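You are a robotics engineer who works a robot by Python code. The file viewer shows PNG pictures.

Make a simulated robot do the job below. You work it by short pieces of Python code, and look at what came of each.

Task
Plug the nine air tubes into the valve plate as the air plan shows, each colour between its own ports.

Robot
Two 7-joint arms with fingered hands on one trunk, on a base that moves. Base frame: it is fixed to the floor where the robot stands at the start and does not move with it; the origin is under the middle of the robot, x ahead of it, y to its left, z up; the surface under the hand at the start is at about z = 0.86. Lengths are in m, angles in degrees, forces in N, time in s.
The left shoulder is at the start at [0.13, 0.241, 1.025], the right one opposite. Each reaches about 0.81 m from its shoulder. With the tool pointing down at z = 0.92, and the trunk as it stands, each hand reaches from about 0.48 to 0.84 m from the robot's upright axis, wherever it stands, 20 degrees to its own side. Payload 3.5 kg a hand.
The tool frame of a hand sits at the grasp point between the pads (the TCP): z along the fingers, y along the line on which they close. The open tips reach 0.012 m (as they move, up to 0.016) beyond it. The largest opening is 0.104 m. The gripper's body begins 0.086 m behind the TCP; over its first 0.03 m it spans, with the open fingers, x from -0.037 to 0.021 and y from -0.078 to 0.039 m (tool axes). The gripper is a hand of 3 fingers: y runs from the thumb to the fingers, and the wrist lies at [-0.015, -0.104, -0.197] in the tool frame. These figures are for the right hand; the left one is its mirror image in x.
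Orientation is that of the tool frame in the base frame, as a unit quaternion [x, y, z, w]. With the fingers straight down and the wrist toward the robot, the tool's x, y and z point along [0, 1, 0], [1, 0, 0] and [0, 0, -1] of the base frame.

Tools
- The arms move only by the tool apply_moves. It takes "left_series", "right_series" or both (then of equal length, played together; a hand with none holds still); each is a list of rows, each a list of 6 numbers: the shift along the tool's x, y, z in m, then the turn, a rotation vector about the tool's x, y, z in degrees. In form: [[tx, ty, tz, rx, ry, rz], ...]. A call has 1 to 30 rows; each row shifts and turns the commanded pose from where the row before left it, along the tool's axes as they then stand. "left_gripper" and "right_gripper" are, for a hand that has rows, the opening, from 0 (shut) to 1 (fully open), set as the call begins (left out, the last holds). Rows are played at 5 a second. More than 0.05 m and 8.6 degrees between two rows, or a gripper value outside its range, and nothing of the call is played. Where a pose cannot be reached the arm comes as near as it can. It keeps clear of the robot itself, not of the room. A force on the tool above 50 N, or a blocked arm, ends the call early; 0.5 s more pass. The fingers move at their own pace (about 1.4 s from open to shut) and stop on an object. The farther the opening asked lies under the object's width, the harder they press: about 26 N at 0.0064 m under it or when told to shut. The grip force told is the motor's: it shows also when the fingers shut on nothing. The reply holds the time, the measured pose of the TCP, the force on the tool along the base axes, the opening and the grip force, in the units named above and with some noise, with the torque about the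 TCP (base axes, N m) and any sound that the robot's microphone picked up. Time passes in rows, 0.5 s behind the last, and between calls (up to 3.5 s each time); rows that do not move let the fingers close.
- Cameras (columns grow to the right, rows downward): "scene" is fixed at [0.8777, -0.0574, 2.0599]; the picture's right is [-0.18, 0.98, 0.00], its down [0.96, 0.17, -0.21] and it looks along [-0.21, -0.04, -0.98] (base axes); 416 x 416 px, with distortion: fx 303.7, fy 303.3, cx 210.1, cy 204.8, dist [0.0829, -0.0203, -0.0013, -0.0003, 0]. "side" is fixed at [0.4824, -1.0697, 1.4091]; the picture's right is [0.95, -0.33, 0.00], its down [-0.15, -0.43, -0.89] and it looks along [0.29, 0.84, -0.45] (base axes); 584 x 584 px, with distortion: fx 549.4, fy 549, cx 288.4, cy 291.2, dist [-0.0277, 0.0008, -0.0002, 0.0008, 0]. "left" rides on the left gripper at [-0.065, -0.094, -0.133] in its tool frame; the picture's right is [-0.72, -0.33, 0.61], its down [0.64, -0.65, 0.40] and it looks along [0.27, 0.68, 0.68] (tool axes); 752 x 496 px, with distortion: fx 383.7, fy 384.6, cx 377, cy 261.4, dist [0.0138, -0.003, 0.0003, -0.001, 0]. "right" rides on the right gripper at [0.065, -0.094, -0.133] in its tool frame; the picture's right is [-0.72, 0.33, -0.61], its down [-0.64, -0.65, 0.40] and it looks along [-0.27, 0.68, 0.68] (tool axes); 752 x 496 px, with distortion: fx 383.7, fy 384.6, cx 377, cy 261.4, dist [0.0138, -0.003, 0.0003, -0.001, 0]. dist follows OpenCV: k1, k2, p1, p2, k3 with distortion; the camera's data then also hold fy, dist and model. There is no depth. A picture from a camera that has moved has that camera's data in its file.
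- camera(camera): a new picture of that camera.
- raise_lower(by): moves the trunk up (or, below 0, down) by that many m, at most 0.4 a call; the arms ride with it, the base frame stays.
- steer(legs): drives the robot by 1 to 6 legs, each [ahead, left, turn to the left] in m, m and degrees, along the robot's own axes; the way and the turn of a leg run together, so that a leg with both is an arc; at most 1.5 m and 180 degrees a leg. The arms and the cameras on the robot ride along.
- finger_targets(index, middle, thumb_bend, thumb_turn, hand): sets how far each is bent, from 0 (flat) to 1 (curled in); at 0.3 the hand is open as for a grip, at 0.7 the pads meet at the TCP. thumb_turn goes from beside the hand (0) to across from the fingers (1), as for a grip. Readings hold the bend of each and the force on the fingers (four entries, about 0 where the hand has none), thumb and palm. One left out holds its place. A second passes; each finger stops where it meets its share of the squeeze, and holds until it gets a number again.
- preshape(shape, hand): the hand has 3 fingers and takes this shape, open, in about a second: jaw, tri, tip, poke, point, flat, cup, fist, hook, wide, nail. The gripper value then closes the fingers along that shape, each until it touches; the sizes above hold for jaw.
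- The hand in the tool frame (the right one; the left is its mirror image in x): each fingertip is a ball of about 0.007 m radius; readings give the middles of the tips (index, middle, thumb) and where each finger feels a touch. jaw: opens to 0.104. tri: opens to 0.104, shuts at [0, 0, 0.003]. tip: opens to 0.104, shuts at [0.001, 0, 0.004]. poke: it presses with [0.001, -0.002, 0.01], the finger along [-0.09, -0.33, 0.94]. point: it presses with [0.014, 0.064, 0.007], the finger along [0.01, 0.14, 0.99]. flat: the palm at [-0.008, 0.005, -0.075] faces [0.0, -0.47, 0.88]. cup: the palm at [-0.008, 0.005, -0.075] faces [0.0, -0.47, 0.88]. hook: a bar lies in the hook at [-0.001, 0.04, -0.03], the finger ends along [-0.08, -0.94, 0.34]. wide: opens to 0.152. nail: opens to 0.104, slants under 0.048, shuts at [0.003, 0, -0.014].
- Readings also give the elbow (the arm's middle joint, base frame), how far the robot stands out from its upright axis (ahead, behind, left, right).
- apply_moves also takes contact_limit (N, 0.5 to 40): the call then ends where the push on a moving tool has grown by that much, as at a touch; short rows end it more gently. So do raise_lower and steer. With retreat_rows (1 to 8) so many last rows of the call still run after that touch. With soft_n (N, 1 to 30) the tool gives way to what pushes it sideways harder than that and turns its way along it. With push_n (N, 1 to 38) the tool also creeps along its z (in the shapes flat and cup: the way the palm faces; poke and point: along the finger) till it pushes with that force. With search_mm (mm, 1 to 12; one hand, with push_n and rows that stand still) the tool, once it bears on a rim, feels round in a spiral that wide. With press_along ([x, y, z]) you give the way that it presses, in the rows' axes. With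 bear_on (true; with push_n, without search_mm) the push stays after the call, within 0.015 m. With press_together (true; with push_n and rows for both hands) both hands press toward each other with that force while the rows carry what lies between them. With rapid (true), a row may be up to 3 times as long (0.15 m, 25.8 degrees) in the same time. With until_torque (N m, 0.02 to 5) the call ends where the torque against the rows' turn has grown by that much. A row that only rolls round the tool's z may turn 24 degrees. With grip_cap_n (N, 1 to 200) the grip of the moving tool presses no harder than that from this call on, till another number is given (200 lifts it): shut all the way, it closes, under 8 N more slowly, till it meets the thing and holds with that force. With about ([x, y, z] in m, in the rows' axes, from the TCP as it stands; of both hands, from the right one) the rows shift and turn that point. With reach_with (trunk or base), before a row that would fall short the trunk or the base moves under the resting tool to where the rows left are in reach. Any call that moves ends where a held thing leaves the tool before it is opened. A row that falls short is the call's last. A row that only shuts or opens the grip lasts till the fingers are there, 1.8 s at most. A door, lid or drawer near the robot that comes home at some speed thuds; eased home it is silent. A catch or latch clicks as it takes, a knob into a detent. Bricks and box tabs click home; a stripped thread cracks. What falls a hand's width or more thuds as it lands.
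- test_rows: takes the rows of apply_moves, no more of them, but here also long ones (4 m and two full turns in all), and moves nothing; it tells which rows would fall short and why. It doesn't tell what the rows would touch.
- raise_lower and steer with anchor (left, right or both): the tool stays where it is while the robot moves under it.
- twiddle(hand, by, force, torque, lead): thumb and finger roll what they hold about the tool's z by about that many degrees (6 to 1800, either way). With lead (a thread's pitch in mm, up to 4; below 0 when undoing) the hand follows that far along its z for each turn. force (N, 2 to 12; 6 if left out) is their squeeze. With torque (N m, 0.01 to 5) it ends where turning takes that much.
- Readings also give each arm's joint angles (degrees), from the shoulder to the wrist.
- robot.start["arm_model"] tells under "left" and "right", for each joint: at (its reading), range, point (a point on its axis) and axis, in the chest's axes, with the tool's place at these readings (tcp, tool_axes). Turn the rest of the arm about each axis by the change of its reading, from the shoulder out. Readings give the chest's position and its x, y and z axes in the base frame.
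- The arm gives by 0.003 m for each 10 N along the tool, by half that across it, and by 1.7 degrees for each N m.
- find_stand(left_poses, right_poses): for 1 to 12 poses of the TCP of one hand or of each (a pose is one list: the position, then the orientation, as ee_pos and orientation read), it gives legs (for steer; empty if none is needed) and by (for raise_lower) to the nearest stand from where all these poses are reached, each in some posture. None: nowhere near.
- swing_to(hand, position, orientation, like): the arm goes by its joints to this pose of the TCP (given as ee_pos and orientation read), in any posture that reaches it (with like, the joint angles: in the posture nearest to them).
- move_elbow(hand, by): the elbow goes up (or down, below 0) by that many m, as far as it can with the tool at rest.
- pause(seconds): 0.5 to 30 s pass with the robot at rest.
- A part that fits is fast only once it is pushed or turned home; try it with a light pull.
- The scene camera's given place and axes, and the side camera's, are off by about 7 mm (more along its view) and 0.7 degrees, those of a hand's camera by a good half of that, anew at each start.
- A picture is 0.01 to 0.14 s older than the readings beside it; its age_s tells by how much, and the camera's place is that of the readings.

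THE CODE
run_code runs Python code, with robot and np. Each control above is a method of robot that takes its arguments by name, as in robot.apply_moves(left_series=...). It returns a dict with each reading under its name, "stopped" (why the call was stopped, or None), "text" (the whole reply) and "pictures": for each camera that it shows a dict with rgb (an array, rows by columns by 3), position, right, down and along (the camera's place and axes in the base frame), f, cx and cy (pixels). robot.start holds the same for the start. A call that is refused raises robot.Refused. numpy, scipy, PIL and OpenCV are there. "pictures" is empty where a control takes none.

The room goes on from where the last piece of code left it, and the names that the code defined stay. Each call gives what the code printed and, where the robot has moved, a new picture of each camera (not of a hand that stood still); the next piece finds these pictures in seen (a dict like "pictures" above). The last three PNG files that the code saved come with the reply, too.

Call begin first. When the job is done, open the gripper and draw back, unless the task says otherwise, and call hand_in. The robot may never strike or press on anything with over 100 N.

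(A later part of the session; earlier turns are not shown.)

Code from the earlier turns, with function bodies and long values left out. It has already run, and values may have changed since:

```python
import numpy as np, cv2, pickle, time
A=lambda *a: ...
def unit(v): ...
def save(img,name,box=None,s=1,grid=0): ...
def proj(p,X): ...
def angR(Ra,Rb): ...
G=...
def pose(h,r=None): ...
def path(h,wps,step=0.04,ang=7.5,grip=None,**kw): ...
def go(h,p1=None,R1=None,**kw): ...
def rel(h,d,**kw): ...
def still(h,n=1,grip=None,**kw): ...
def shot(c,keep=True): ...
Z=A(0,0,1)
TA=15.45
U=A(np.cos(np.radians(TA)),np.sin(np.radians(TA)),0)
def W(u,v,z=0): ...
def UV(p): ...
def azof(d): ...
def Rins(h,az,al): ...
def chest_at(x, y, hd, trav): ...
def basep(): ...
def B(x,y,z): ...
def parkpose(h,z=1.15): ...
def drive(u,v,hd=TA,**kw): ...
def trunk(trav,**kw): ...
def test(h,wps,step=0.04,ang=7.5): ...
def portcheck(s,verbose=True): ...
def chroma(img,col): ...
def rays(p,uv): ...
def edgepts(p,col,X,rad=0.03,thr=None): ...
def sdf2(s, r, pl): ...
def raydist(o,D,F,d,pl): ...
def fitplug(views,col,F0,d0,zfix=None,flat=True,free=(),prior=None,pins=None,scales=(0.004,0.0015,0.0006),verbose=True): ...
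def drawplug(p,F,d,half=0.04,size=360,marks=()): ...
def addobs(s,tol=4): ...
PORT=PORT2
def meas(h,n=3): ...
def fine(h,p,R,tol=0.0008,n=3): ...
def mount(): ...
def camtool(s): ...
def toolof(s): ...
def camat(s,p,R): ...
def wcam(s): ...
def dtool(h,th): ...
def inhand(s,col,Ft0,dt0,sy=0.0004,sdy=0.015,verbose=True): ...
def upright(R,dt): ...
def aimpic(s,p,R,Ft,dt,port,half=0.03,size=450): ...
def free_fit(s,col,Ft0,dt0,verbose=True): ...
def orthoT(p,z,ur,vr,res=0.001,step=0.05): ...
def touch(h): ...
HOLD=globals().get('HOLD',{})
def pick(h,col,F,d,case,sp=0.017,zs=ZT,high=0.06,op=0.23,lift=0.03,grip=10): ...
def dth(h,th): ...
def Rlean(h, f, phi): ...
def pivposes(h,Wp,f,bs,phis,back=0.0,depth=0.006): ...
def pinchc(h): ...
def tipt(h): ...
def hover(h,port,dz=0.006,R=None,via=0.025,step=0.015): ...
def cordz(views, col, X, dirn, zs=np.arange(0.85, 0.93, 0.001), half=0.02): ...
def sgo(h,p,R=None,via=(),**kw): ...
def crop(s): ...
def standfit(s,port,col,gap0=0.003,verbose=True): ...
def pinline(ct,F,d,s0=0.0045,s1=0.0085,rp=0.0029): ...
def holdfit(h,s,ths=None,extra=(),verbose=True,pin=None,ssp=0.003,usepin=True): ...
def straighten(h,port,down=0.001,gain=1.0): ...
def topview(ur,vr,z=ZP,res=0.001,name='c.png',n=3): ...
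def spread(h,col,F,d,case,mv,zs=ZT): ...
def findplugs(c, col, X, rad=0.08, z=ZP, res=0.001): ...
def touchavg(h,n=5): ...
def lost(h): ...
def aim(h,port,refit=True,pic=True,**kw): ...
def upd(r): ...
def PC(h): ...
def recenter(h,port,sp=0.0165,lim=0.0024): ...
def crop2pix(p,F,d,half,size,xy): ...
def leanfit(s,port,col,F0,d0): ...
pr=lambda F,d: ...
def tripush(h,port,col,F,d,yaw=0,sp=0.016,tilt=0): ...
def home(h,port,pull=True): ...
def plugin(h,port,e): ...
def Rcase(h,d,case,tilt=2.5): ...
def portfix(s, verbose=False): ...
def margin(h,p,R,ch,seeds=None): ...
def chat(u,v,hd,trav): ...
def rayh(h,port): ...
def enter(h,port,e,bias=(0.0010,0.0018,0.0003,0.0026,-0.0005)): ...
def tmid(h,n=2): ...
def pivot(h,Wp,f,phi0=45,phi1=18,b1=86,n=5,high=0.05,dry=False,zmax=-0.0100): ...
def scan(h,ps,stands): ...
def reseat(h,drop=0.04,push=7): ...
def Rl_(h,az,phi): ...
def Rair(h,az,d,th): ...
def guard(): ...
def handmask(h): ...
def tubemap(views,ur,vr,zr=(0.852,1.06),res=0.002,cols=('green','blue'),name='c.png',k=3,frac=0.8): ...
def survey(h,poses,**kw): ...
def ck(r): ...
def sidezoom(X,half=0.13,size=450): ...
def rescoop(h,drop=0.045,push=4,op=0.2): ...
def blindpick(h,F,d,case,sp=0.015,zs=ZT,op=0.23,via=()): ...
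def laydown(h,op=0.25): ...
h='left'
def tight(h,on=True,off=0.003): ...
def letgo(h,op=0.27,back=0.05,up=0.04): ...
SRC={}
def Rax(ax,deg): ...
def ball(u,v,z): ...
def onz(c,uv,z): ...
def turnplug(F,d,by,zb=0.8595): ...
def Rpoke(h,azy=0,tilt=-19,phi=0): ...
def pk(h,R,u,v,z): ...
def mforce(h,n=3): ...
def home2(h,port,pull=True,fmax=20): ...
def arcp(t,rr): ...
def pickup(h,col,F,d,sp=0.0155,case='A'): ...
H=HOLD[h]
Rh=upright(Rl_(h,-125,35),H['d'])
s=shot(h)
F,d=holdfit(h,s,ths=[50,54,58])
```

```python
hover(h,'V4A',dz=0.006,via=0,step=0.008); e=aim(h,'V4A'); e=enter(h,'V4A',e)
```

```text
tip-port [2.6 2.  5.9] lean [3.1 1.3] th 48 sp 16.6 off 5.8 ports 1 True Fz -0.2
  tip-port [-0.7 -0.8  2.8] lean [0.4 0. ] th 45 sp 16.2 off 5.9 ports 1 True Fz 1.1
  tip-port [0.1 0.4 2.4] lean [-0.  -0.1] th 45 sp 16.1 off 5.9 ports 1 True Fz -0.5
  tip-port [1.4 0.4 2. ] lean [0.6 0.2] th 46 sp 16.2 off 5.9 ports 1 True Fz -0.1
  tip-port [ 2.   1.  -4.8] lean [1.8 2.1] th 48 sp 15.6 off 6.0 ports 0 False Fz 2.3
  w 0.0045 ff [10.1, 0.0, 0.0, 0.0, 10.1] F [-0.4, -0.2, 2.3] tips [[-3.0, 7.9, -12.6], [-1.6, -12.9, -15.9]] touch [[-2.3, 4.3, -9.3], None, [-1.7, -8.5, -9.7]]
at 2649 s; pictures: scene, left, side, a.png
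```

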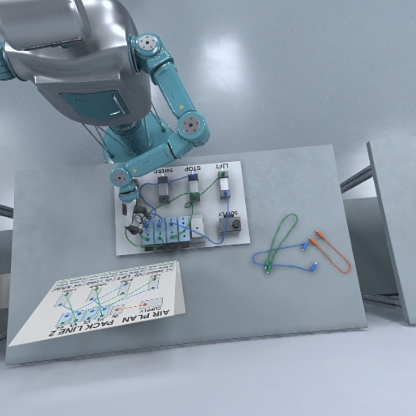

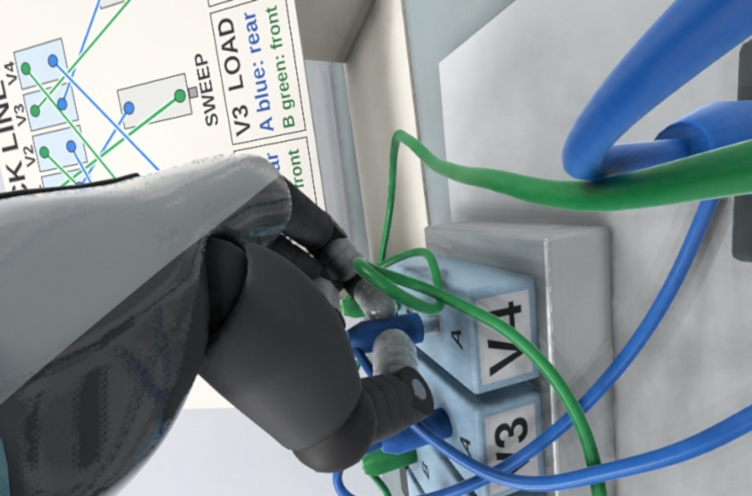

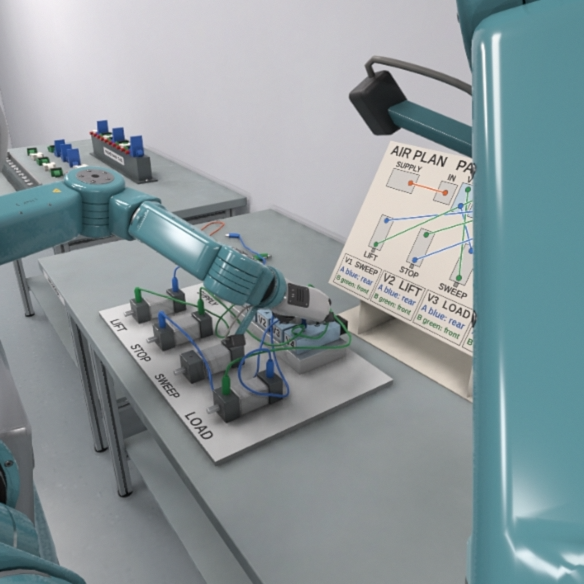

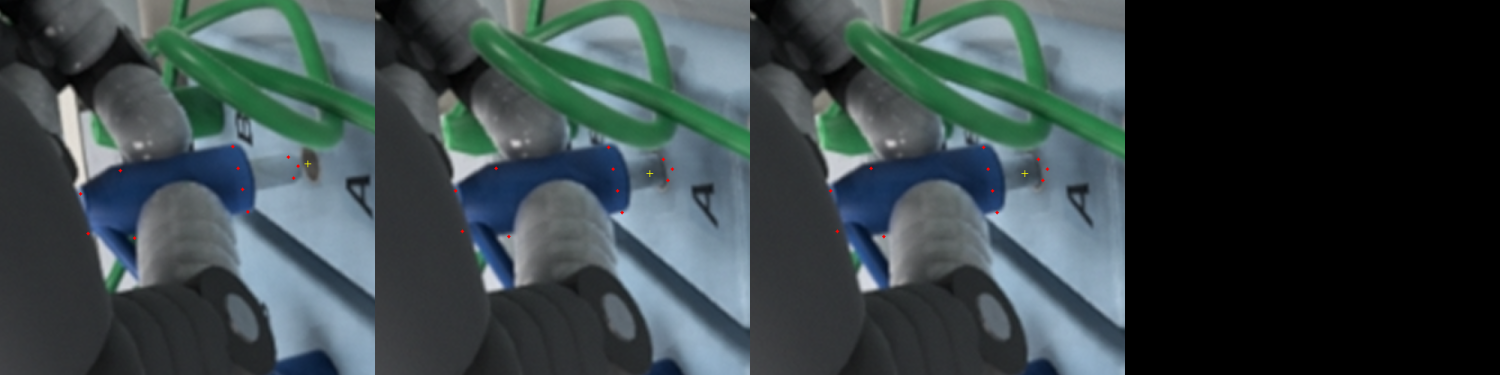

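```python
def regrip(h,port,th=None,sp=0.0165,op=0.17):
    H=HOLD[h]; s=shot(h); pt,Rt=toolof(s); Fw=pt+Rt@H['F']; dw=Rt@H['d']; p,R=pose(h); off=p-pt
    fz=G['st'][h+'_force'][2]; still(h,3,grip=op)
    a=[drawplug(camtool(shot(h)),H['F'],H['d'],0.035,400)]
    R1=R if th is None else upright(R,dth(h,th))
    p1=Fw-dw*sp-R1@PC(h)+off; print('  shift',(UV(p1-p)*1000).round(1),'turn %.1f'%angR(R,R1))
    r=go(h,p1,R1,step=0.003,ang=3,contact_limit=2.5); print(' ',r['stopped']); still(h,1)
    s=shot(h); pt,Rt=toolof(s); H['F']=Rt.T@(Fw-pt); H['d']=Rt.T@dw; H['th']=float(np.degrees(np.arctan2(H['d'][2],H['d'][0]*H['sx']))); H['sp']=sp
    a.append(drawplug(camtool(s),H['F'],H['d'],0.035,400)); save(np.hstack(a),'a.png')
regrip(h,'V4A',th=55); touch(h)
```

```text
shift [ 1.8  4.  -0.8] turn 9.8
  None
  w 0.019 ff [0.1, 0.0, 0.0, 0.0, 0.0] F [0.2, -0.3, -0.6] tips [[-2.8, 17.2, -14.6], [-1.8, -17.6, -15.2]] touch None
at 2652 s; pictures: scene, left, side, a.png
```

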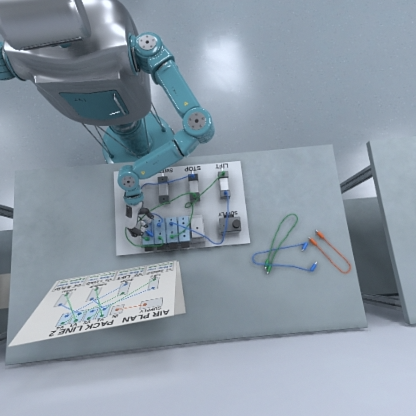

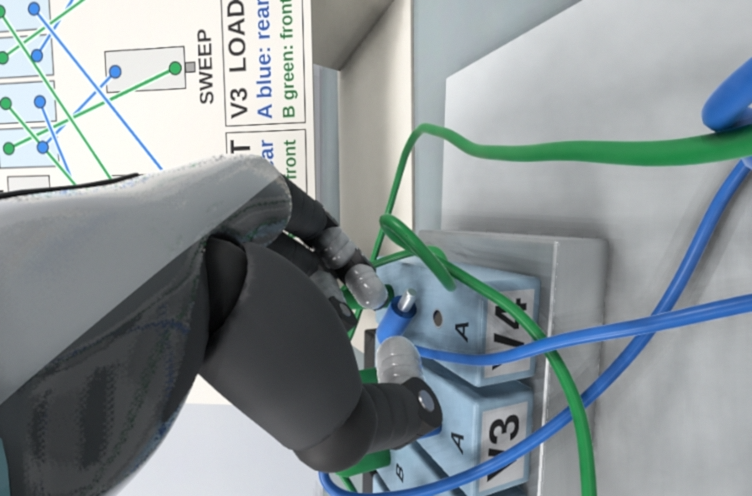

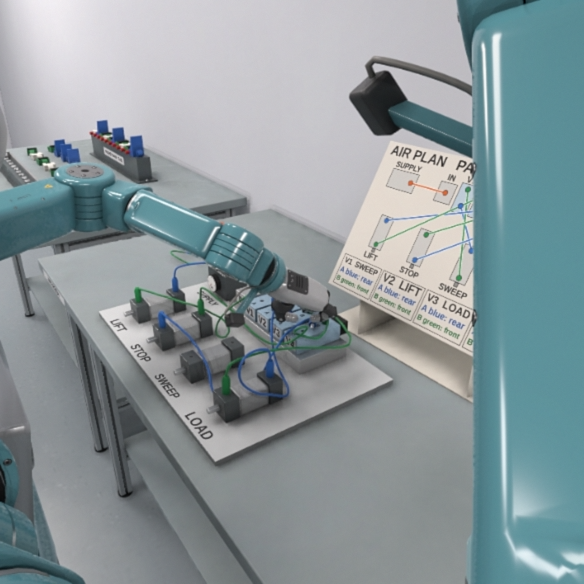

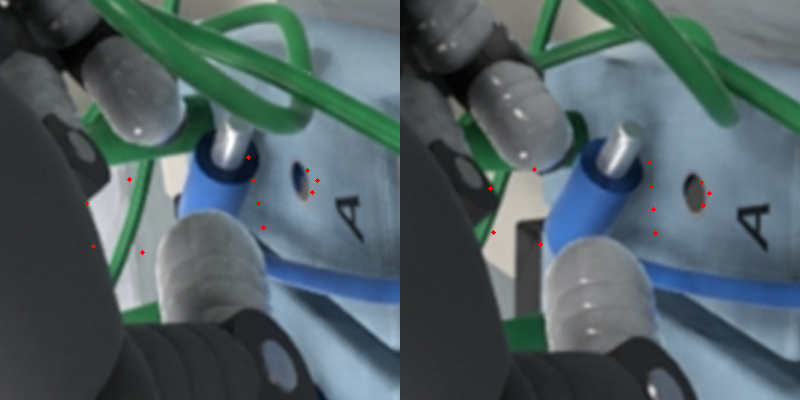

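```python
tight(h,False); s=shot(h); pp,RR,o=portfix(s); c=camat(s,pp,RR); print(o)
for uv in [(400,308),(410,295),(383,338),(420,353),(500,357),(600,335)]: print(uv,UV(onz(c,uv,0.926)))
F0=onz(c,(402,307),0.926); R0=onz(c,(383,338),0.926); d0=unit(F0-R0)
F,d=fitplug([c],'blue',F0,d0,zfix=0.926,scales=(0.002,0.001,0.0005),verbose=False); print(UV(F),azof(d)-TA); save(drawplug(c,F,d,0.04,600),'a.png'); save(sidezoom(PORT['V4A'],0.1,700),'b.png')
print(UV(pose(h)[0]), UV(pose(h)[0]+pose(h)[1]@PC(h)))
```

```text
[]
(400, 308) [ 0.6872 -0.5032  0.926 ]
(410, 295) [ 0.6777 -0.5114  0.926 ]
(383, 338) [ 0.706  -0.4829  0.926 ]
(420, 353) [ 0.6674 -0.4878  0.926 ]
(500, 357) [ 0.6184 -0.5031  0.926 ]
(600, 335) [ 0.5862 -0.5197  0.926 ]
[ 0.6844 -0.5046  0.926 ] -132.16007656690442
[ 0.6707 -0.4964  0.9353] [ 0.6629 -0.5041  0.9455]
at 2652 s; pictures: a.png, b.png
```

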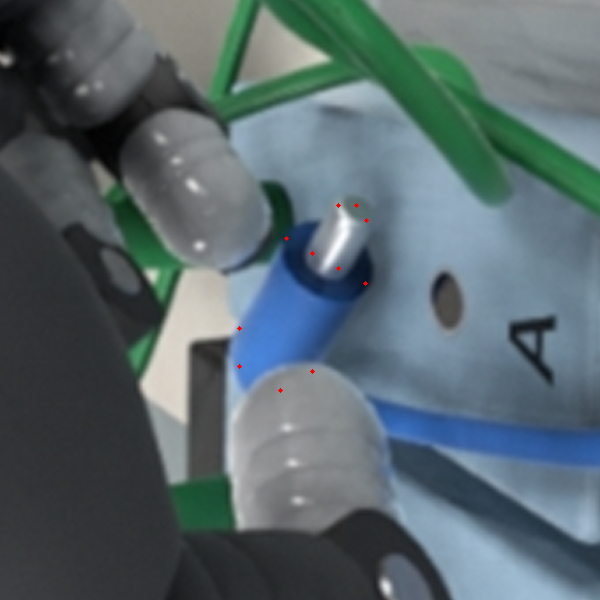

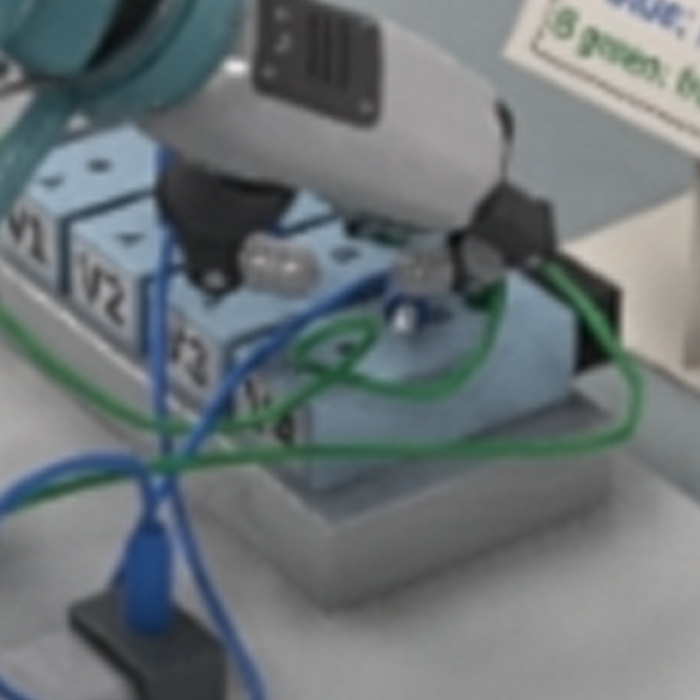

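```python
HOLD.pop(h,None); z_=pose(h)[1][:,2]; dirn=unit(-z_+Z*0.8)
ck(rel(h,dirn*0.03,step=0.006,contact_limit=2.5)); ck(rel(h,dirn*0.02+Z*0.05,step=0.012,contact_limit=2.5)); still(h,1,grip=0.25)
VW=survey(h,[(0.62,-0.50,1.06,-110,5),(0.66,-0.46,1.06,-90,-20),(0.60,-0.50,1.05,-70,25),(0.62,-0.52,1.06,-150,10),(0.55,-0.45,1.06,-100,-5)])
o=tubemap(VW,(0.44,0.78),(-0.62,-0.30),res=0.0015,k=4); save(np.hstack([cv2.resize(c['rgb'],(600,396)) for c in VW[:3]]),'a.png')
```

```text
at 2668 s; pictures: scene, left, side, c.png, a.png
```

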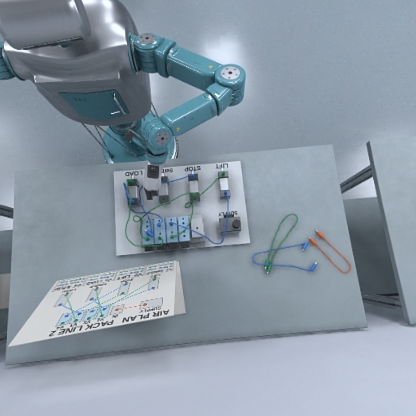

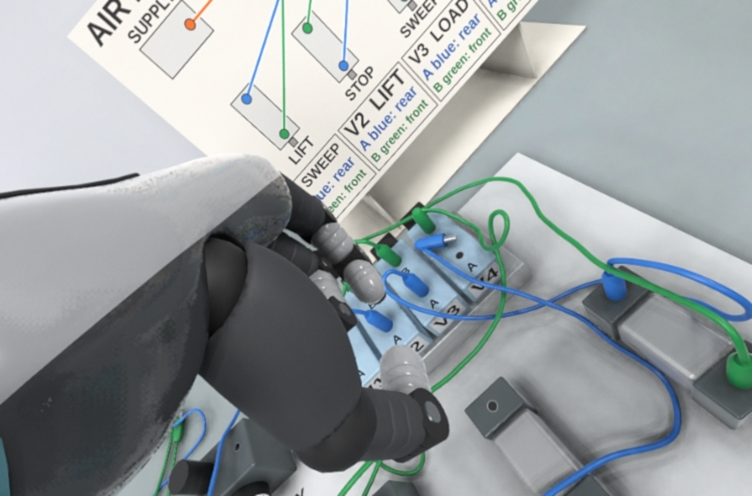

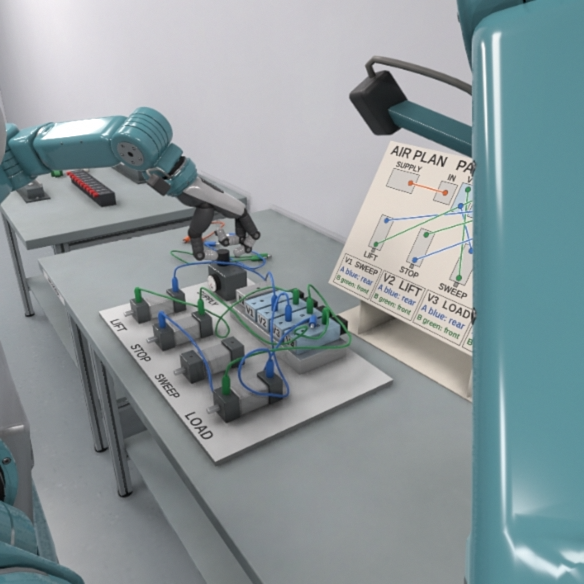

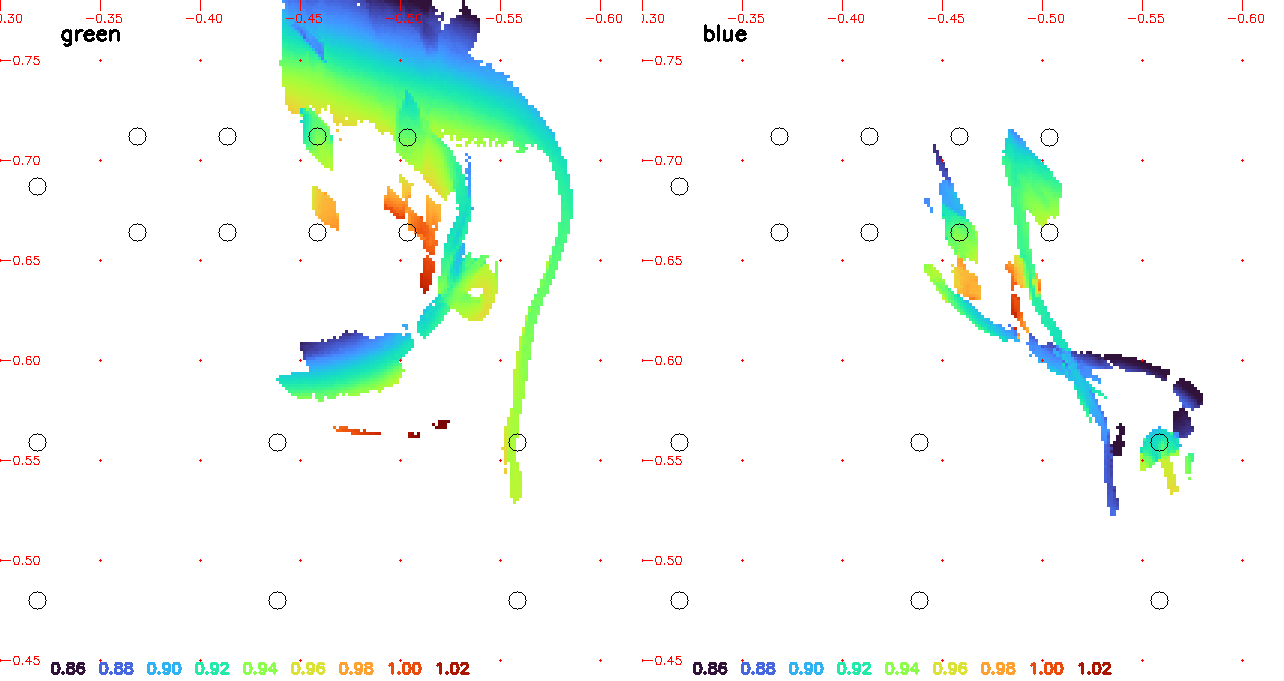

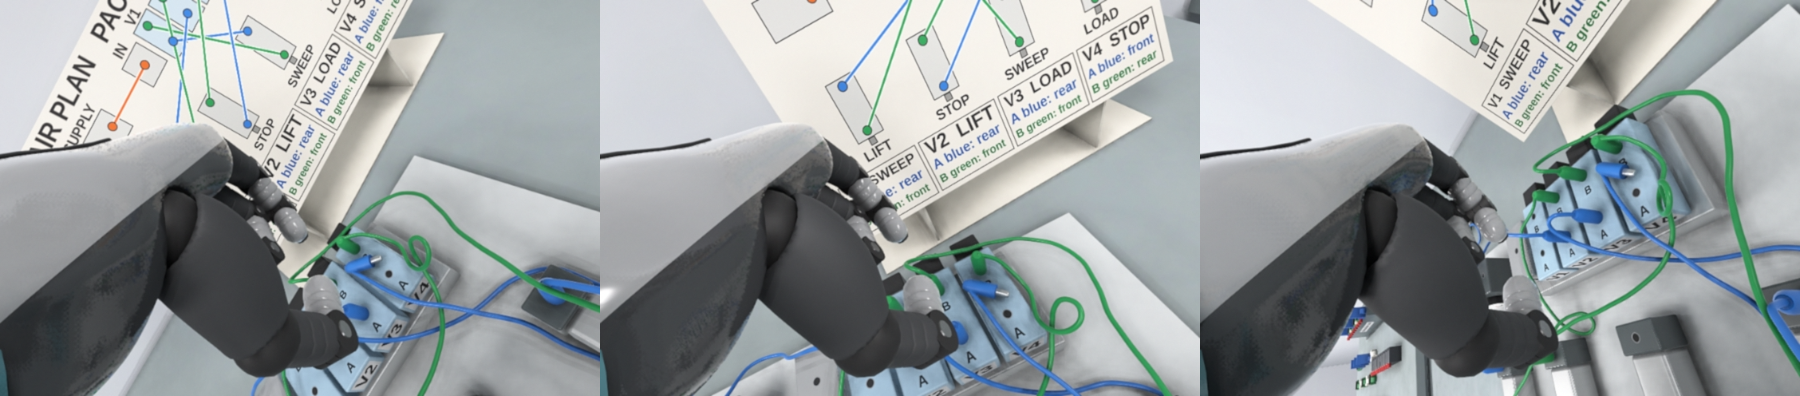

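```python
P=o['blue']; sel=P[(abs(P[:,0]-0.626)<0.002)&(P[:,1]<-0.49)&(P[:,1]>-0.51)&(P[:,2]<0.95)]; print(sel.mean(0),sel.std(0))
sel2=o['green']; sel2=sel2[(abs(sel2[:,0]-0.626)<0.002)&(sel2[:,1]<-0.49)&(sel2[:,1]>-0.53)&(sel2[:,2]<0.935)]; print(sel2.mean(0),sel2.std(0))
T=sel.mean(0)
upd(robot.preshape(shape='tip',hand=h)); still(h,1,grip=0.14); R=Rl_(h,-162,0)
sgo(h,W(T[0],T[1],1.0),R); ck(go(h,W(T[0],T[1],0.945),R,step=0.01,contact_limit=2.5)); still(h,1); touch(h); s=shot(h); c=wcam(s)
im=s['rgb'].copy()
for X in (W(*T),):
    uv=proj(c,X[None])[0]; cv2.drawMarker(im,(int(uv[0]),int(uv[1])),(255,0,0),0,10,1)
save(cv2.resize(im[180:440,280:600],None,fx=3,fy=3,interpolation=cv2.INTER_CUBIC),'a.png'); save(sidezoom(PORT['V4A'],0.1,700),'b.png')
```

```text
[ 0.6254 -0.4994  0.9203] [0.0012 0.0015 0.0044]
[ 0.6255 -0.5181  0.9173] [0.0012 0.0028 0.0074]
  w 0.015 ff [0.0, 0.1, 0.1, 0.0, 0.0] F [-0.4, 0.5, -0.4] tips [[-1.0, 14.0, 3.5], [-1.4, -14.9, 3.2]] touch None
at 2677 s; pictures: scene, left, side, a.png, b.png
```

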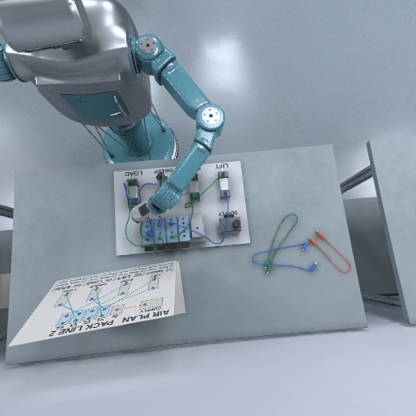

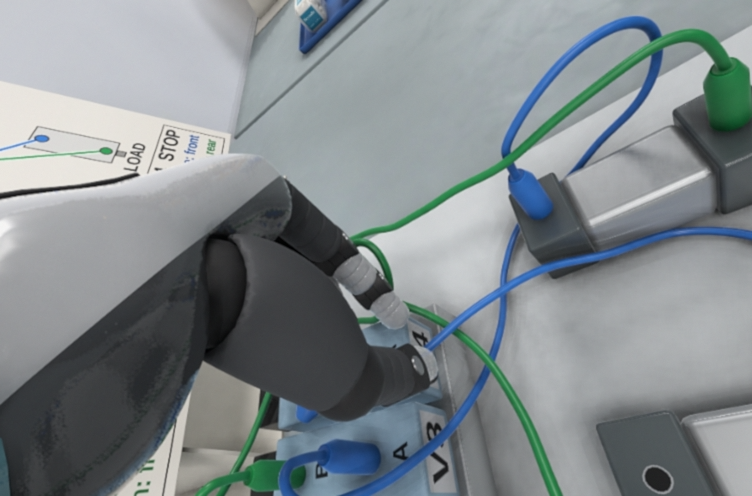

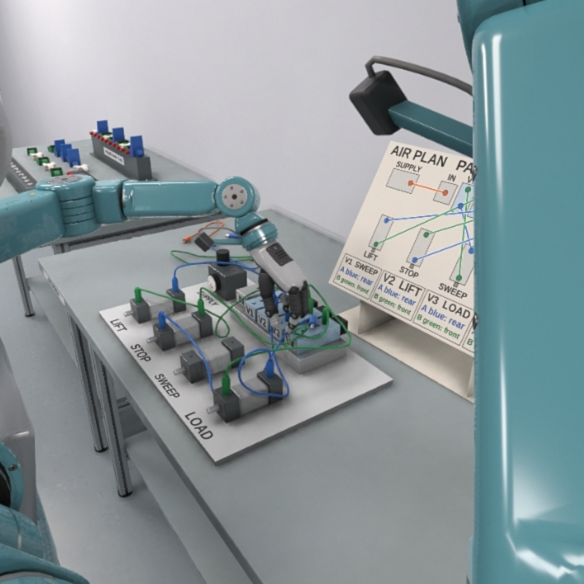

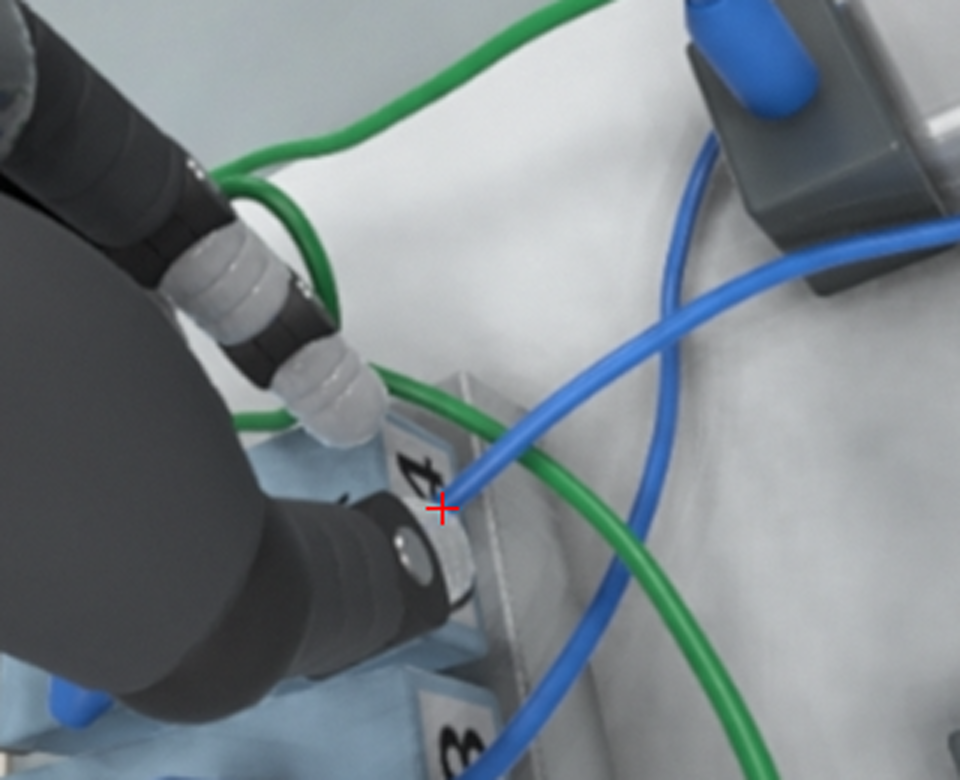

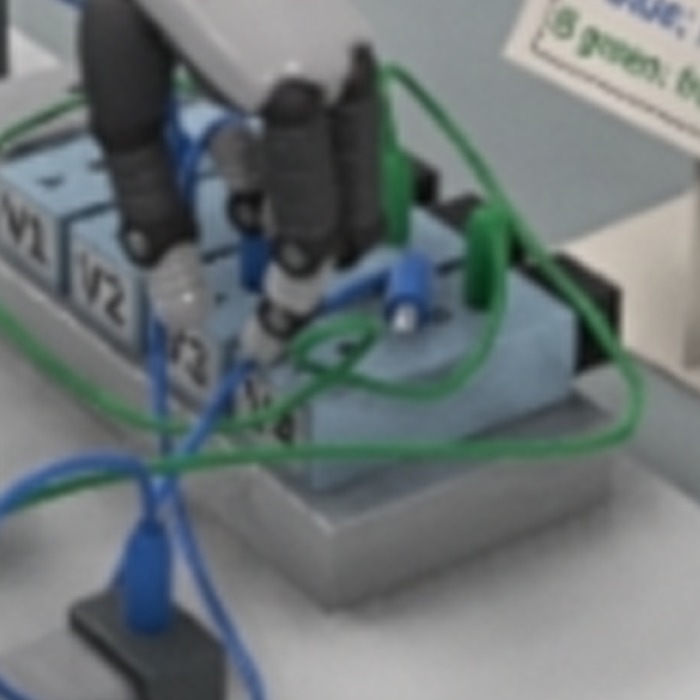

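```python
r=go(h,W(T[0]-0.001,T[1]+0.001,0.9225),R,step=0.004,contact_limit=2.5); print(r['stopped'],UV(pose(h)[0])); still(h,1)
a=[cv2.resize(shot(h)['rgb'][220:420,320:560],None,fx=2,fy=2)]
still(h,5,grip=0.0,grip_cap_n=6); touch(h); a.append(cv2.resize(shot(h)['rgb'][220:420,320:560],None,fx=2,fy=2))
r=rel(h,Z*0.035-U*0.005,step=0.007,contact_limit=2.5); print(r['stopped']); touch(h); a.append(cv2.resize(shot(h)['rgb'][220:420,320:560],None,fx=2,fy=2))
save(np.hstack(a),'a.png'); save(sidezoom(PORT['V4A'],0.12,700),'b.png')
```

```text
None [ 0.6243 -0.4986  0.9235]
  w 0.0 ff [0.0, 0.0, 0.0, 0.0, 0.0] F [0.0, 0.7, -0.2] tips [[-1.5, 5.8, 5.3], [0.3, -7.8, 4.5]] touch None
None
  w 0.0 ff [0.0, 0.1, 0.0, 0.0, 0.0] F [-0.1, 0.8, 0.0] tips [[-1.5, 5.8, 5.3], [0.3, -7.8, 4.5]] touch None
at 2683 s; pictures: scene, left, side, a.png, b.png
```

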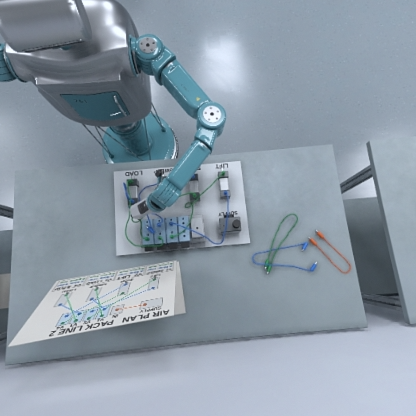

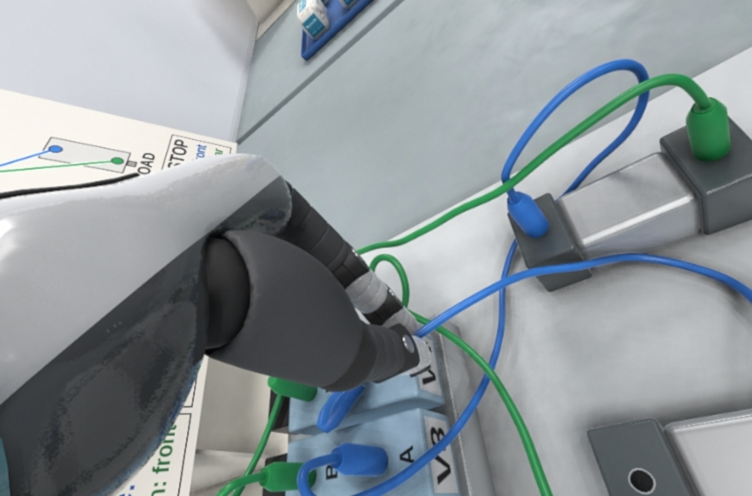

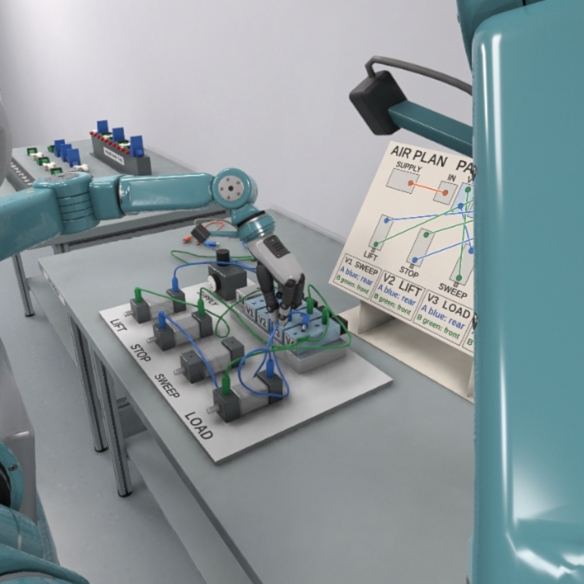

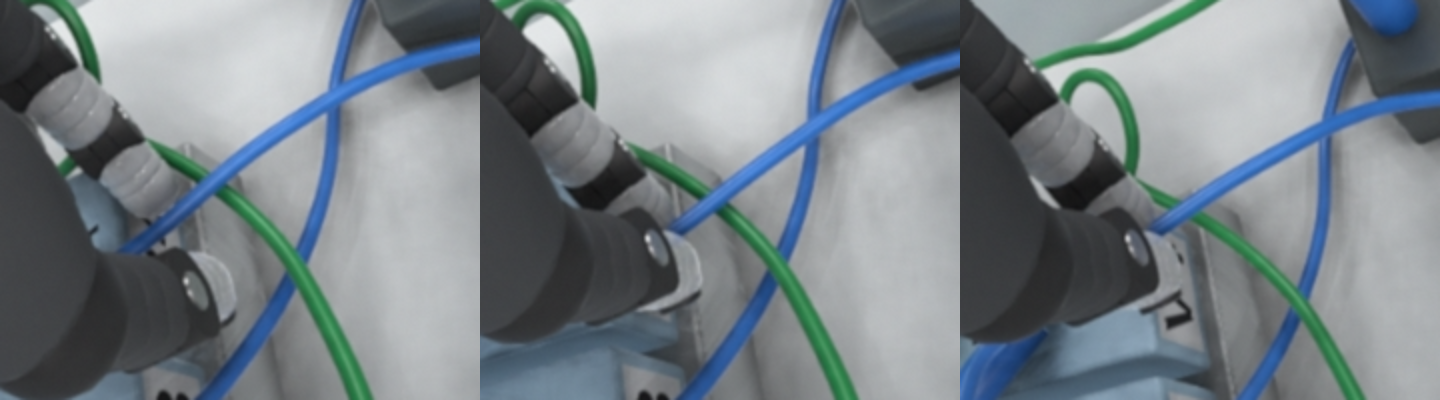

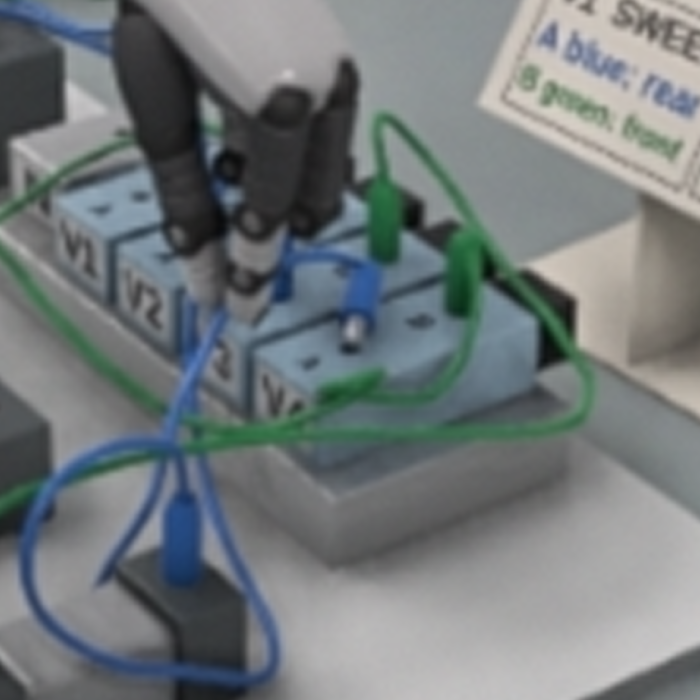

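```python
a=[]
r=ck(go(h,W(0.61,-0.495,1.02),step=0.008,contact_limit=2.5)); a.append(sidezoom(W(0.62,-0.49,0.98),0.13,500))
r=ck(go(h,W(0.58,-0.47,1.10),step=0.01,contact_limit=2.5)); still(h,2); a.append(sidezoom(W(0.60,-0.48,1.02),0.13,500)); touch(h)
save(np.hstack(a),'b.png')
```

```text
w 0.0 ff [0.0, 0.0, 0.0, 0.0, 0.1] F [0.4, 0.4, -0.2] tips [[-1.5, 5.8, 5.3], [0.3, -7.8, 4.5]] touch None
at 2691 s; pictures: scene, left, side, b.png
```

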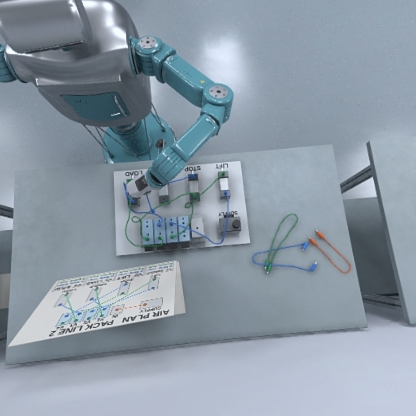

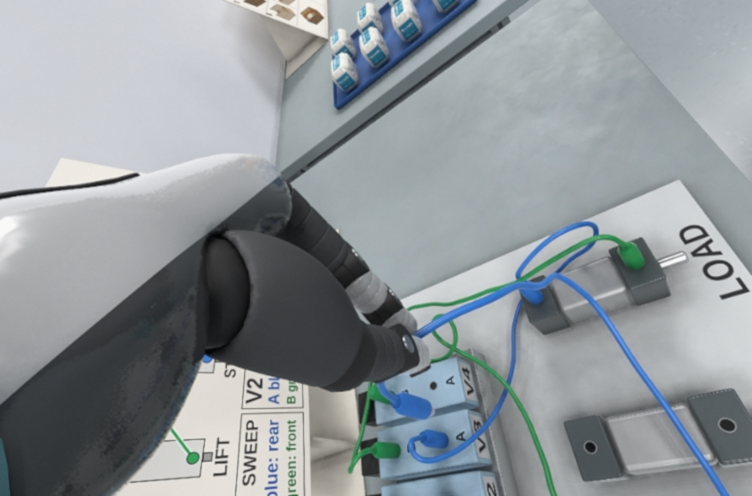

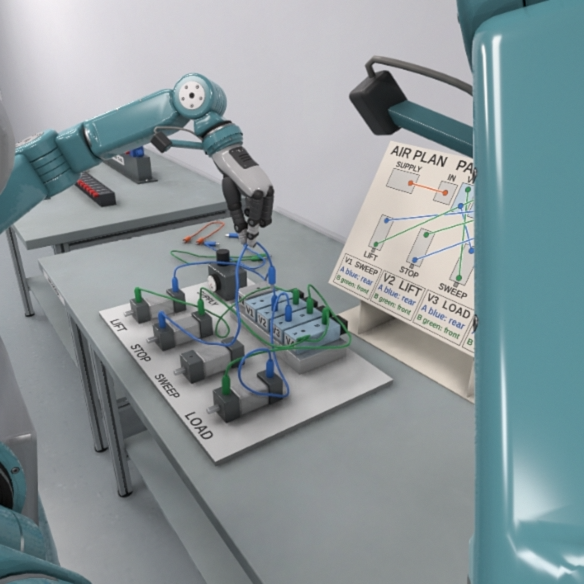

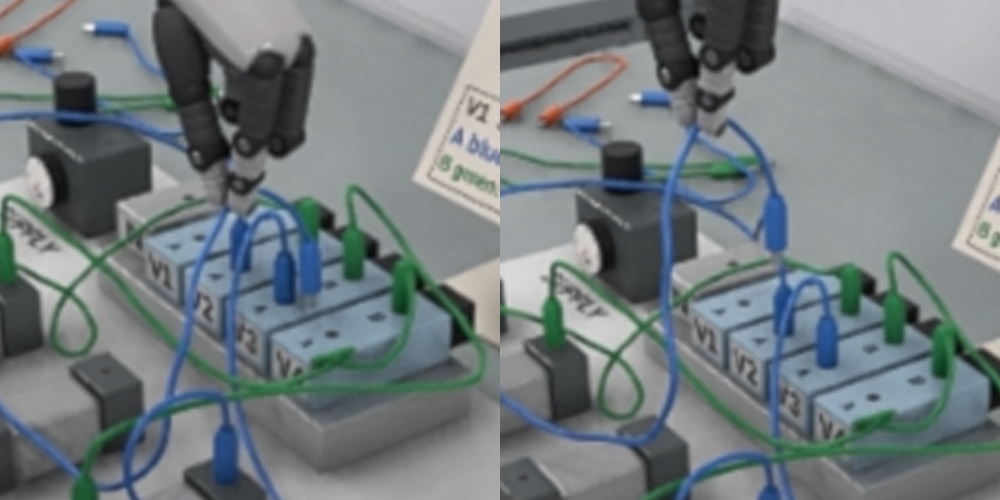

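```python
ck(sgo(h,W(0.56,-0.44,1.19),Rl_(h,-130,0),step=0.012,ang=5,contact_limit=2.5)); trunk(0.28)
drive(-0.02,-0.43); print(UV(pose(h)[0]))
ck(sgo(h,W(0.51,-0.13,1.16),Rl_(h,-100,0),step=0.012,ang=5,contact_limit=2.5))
ck(sgo(h,W(0.51,-0.04,1.06),Rl_(h,-90,0),step=0.012,ang=5,contact_limit=2.5)); still(h,3); touch(h)
save(sidezoom(W(0.5,-0.1,0.98),0.2,700),'b.png'); topview((0.38,0.80),(-0.45,0.2),z=0.98,res=0.0007)
```

```text
base [-0.0194 -0.4281] 15.1
[ 0.4999 -0.2137  1.2294]
  w 0.0 ff [0.0, 0.0, 0.0, 0.0, 0.0] F [1.0, 0.9, 0.3] tips [[-1.5, 5.8, 5.3], [1.7, -8.1, 4.7]] touch None
at 2711 s; pictures: scene, right, left, side, b.png, c.png
```

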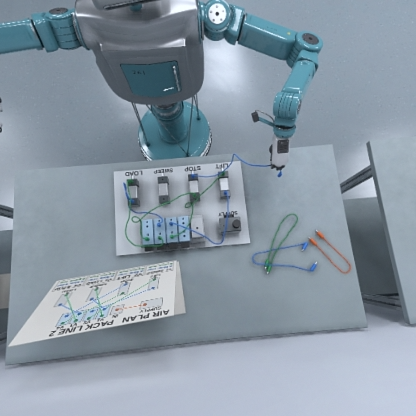

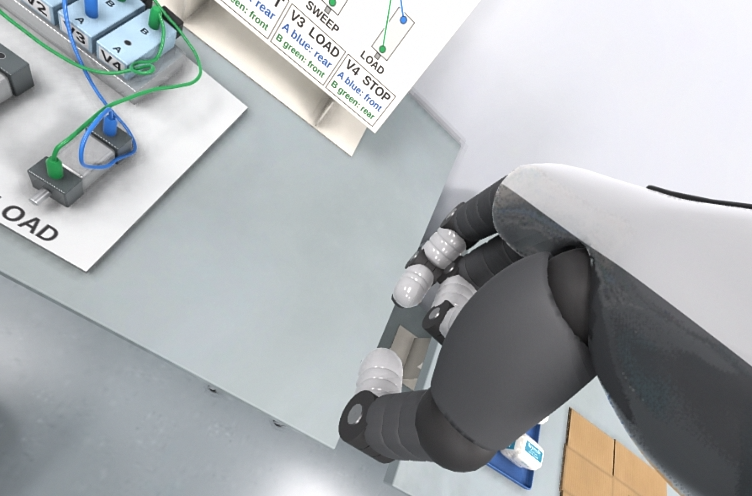

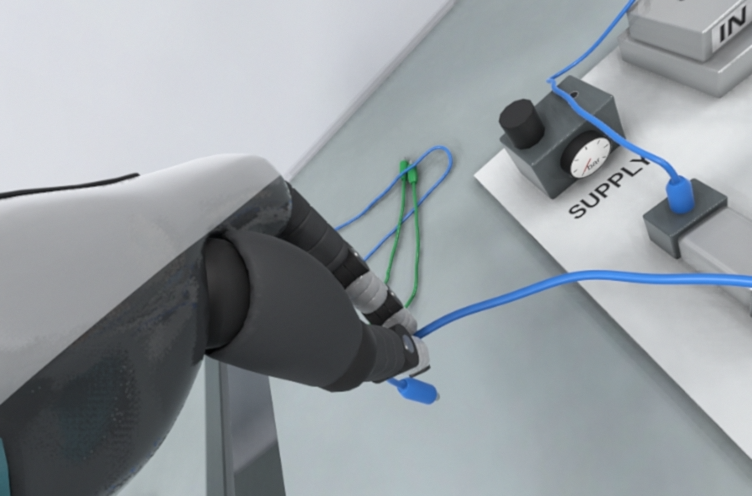

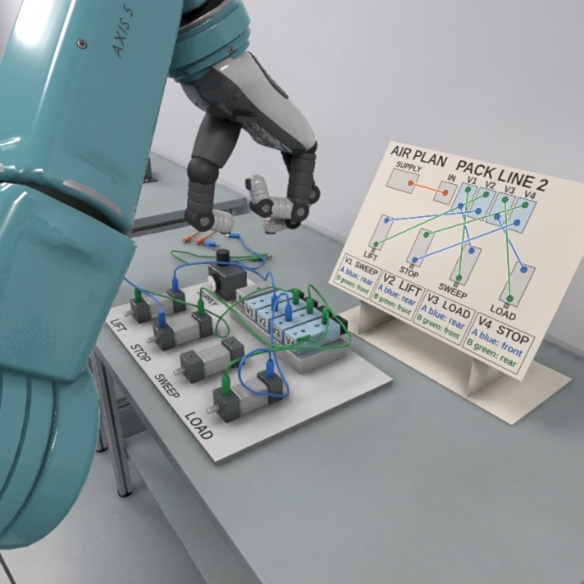

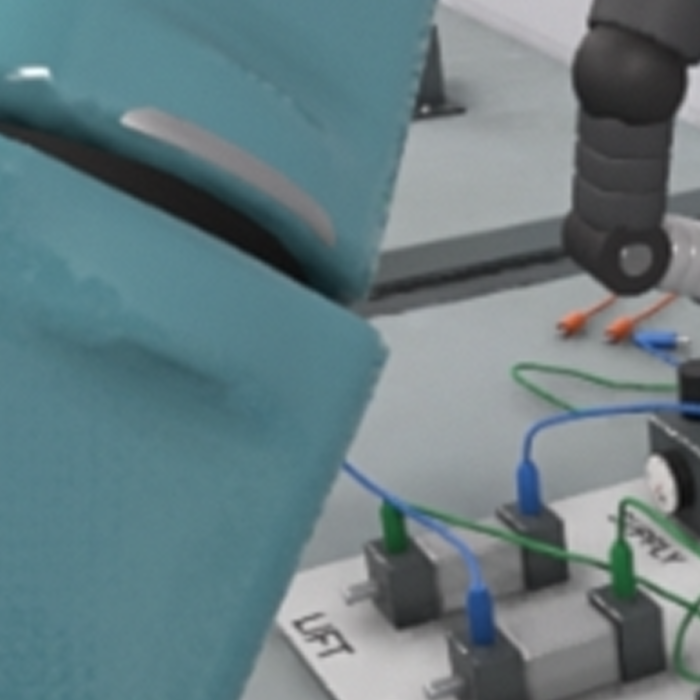

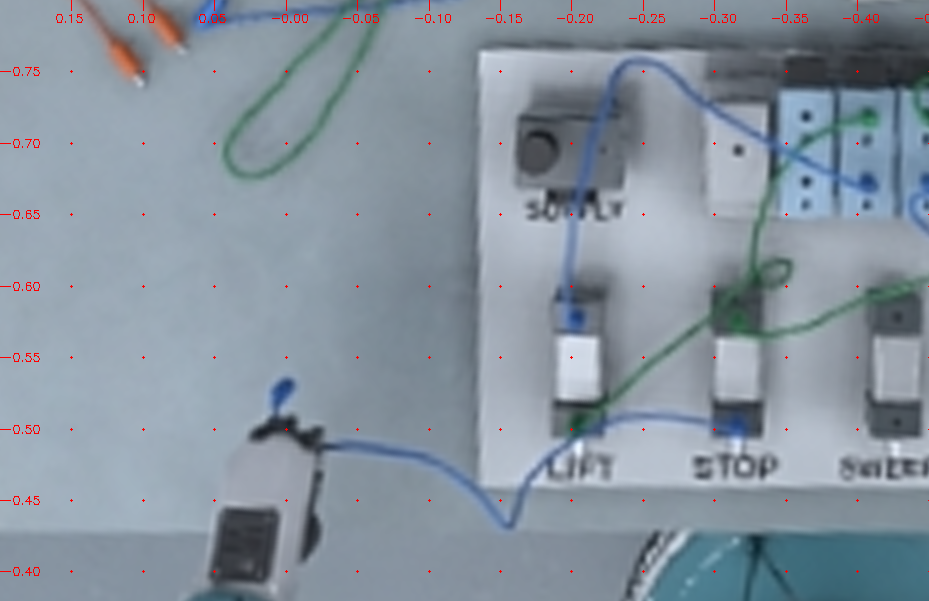

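```python
ck(sgo(h,W(0.52,-0.01,0.97),step=0.012,contact_limit=2.5))
r=sgo(h,W(0.52,0.07,0.955),step=0.005,contact_limit=1.8); print(r['stopped'],UV(pose(h)[0]),r[h+'_force']); upd(robot.pause(seconds=2)); touch(h)
topview((0.38,0.80),(-0.45,0.2),z=0.92,res=0.0007)
```

```text
(touch)
stopped in row 17 (left hand): the force on the tool changed by as much as was asked; the commanded pose now lies on the row's line, as far along as the tool got [0.5197 0.0672 0.9534] [0.5, -1.2, 0.0]
  w 0.0 ff [0.1, 0.0, 0.0, 0.1, 0.0] F [0.8, -1.6, -1.2] tips [[-1.5, 5.8, 5.3], [1.7, -8.1, 4.7]] touch None
at 2722 s; pictures: scene, left, side, c.png
```

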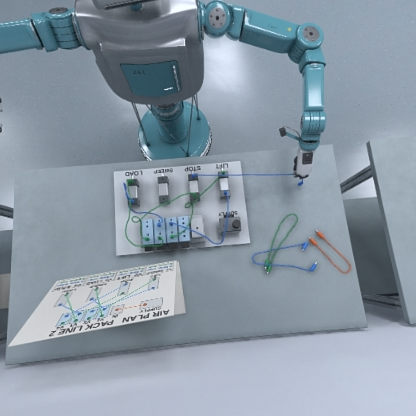

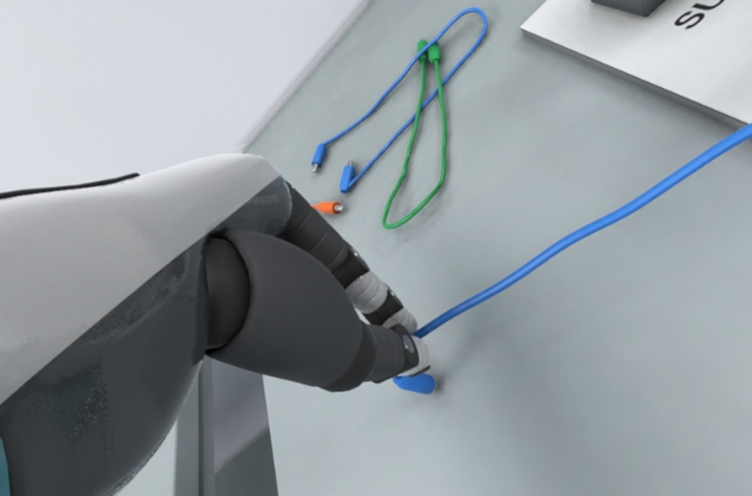

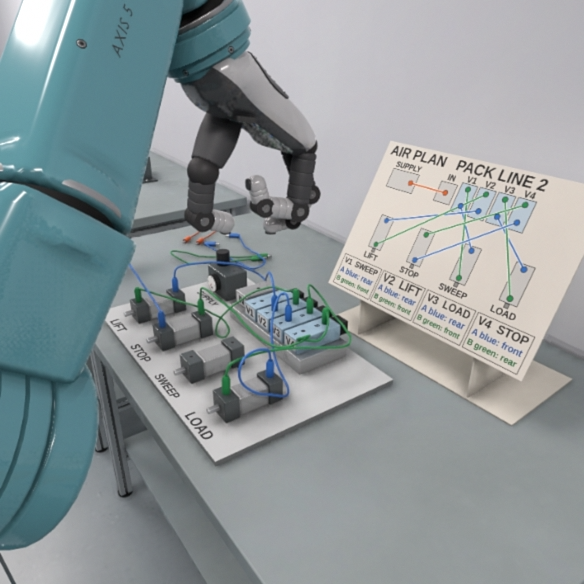

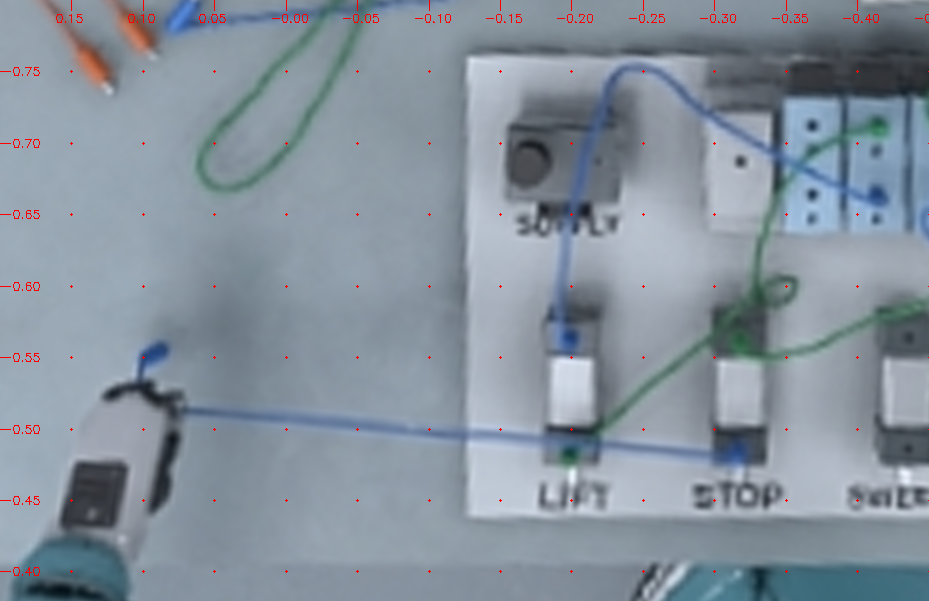

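```python
ck(sgo(h,W(0.52,0.060,0.922),step=0.006,contact_limit=3))
ck(path(h,[(W(0.56,0.052,0.905),pose(h)[1]),(W(0.61,0.035,0.885),pose(h)[1]),(W(0.62,0.03,0.872),pose(h)[1])],step=0.006,contact_limit=3)); a=[cv2.resize(shot(h)['rgb'],(600,396))]
still(h,4,grip=0.35); a.append(cv2.resize(shot(h)['rgb'],(600,396)))
ck(rel(h,Z*0.06,step=0.008,contact_limit=1.8)); a.append(cv2.resize(shot(h)['rgb'],(600,396))); save(np.hstack(a),'a.png')
topview((0.38,0.80),(-0.45,0.2),res=0.0007)
```

```text
at 2734 s; pictures: scene, left, side, a.png, c.png
```

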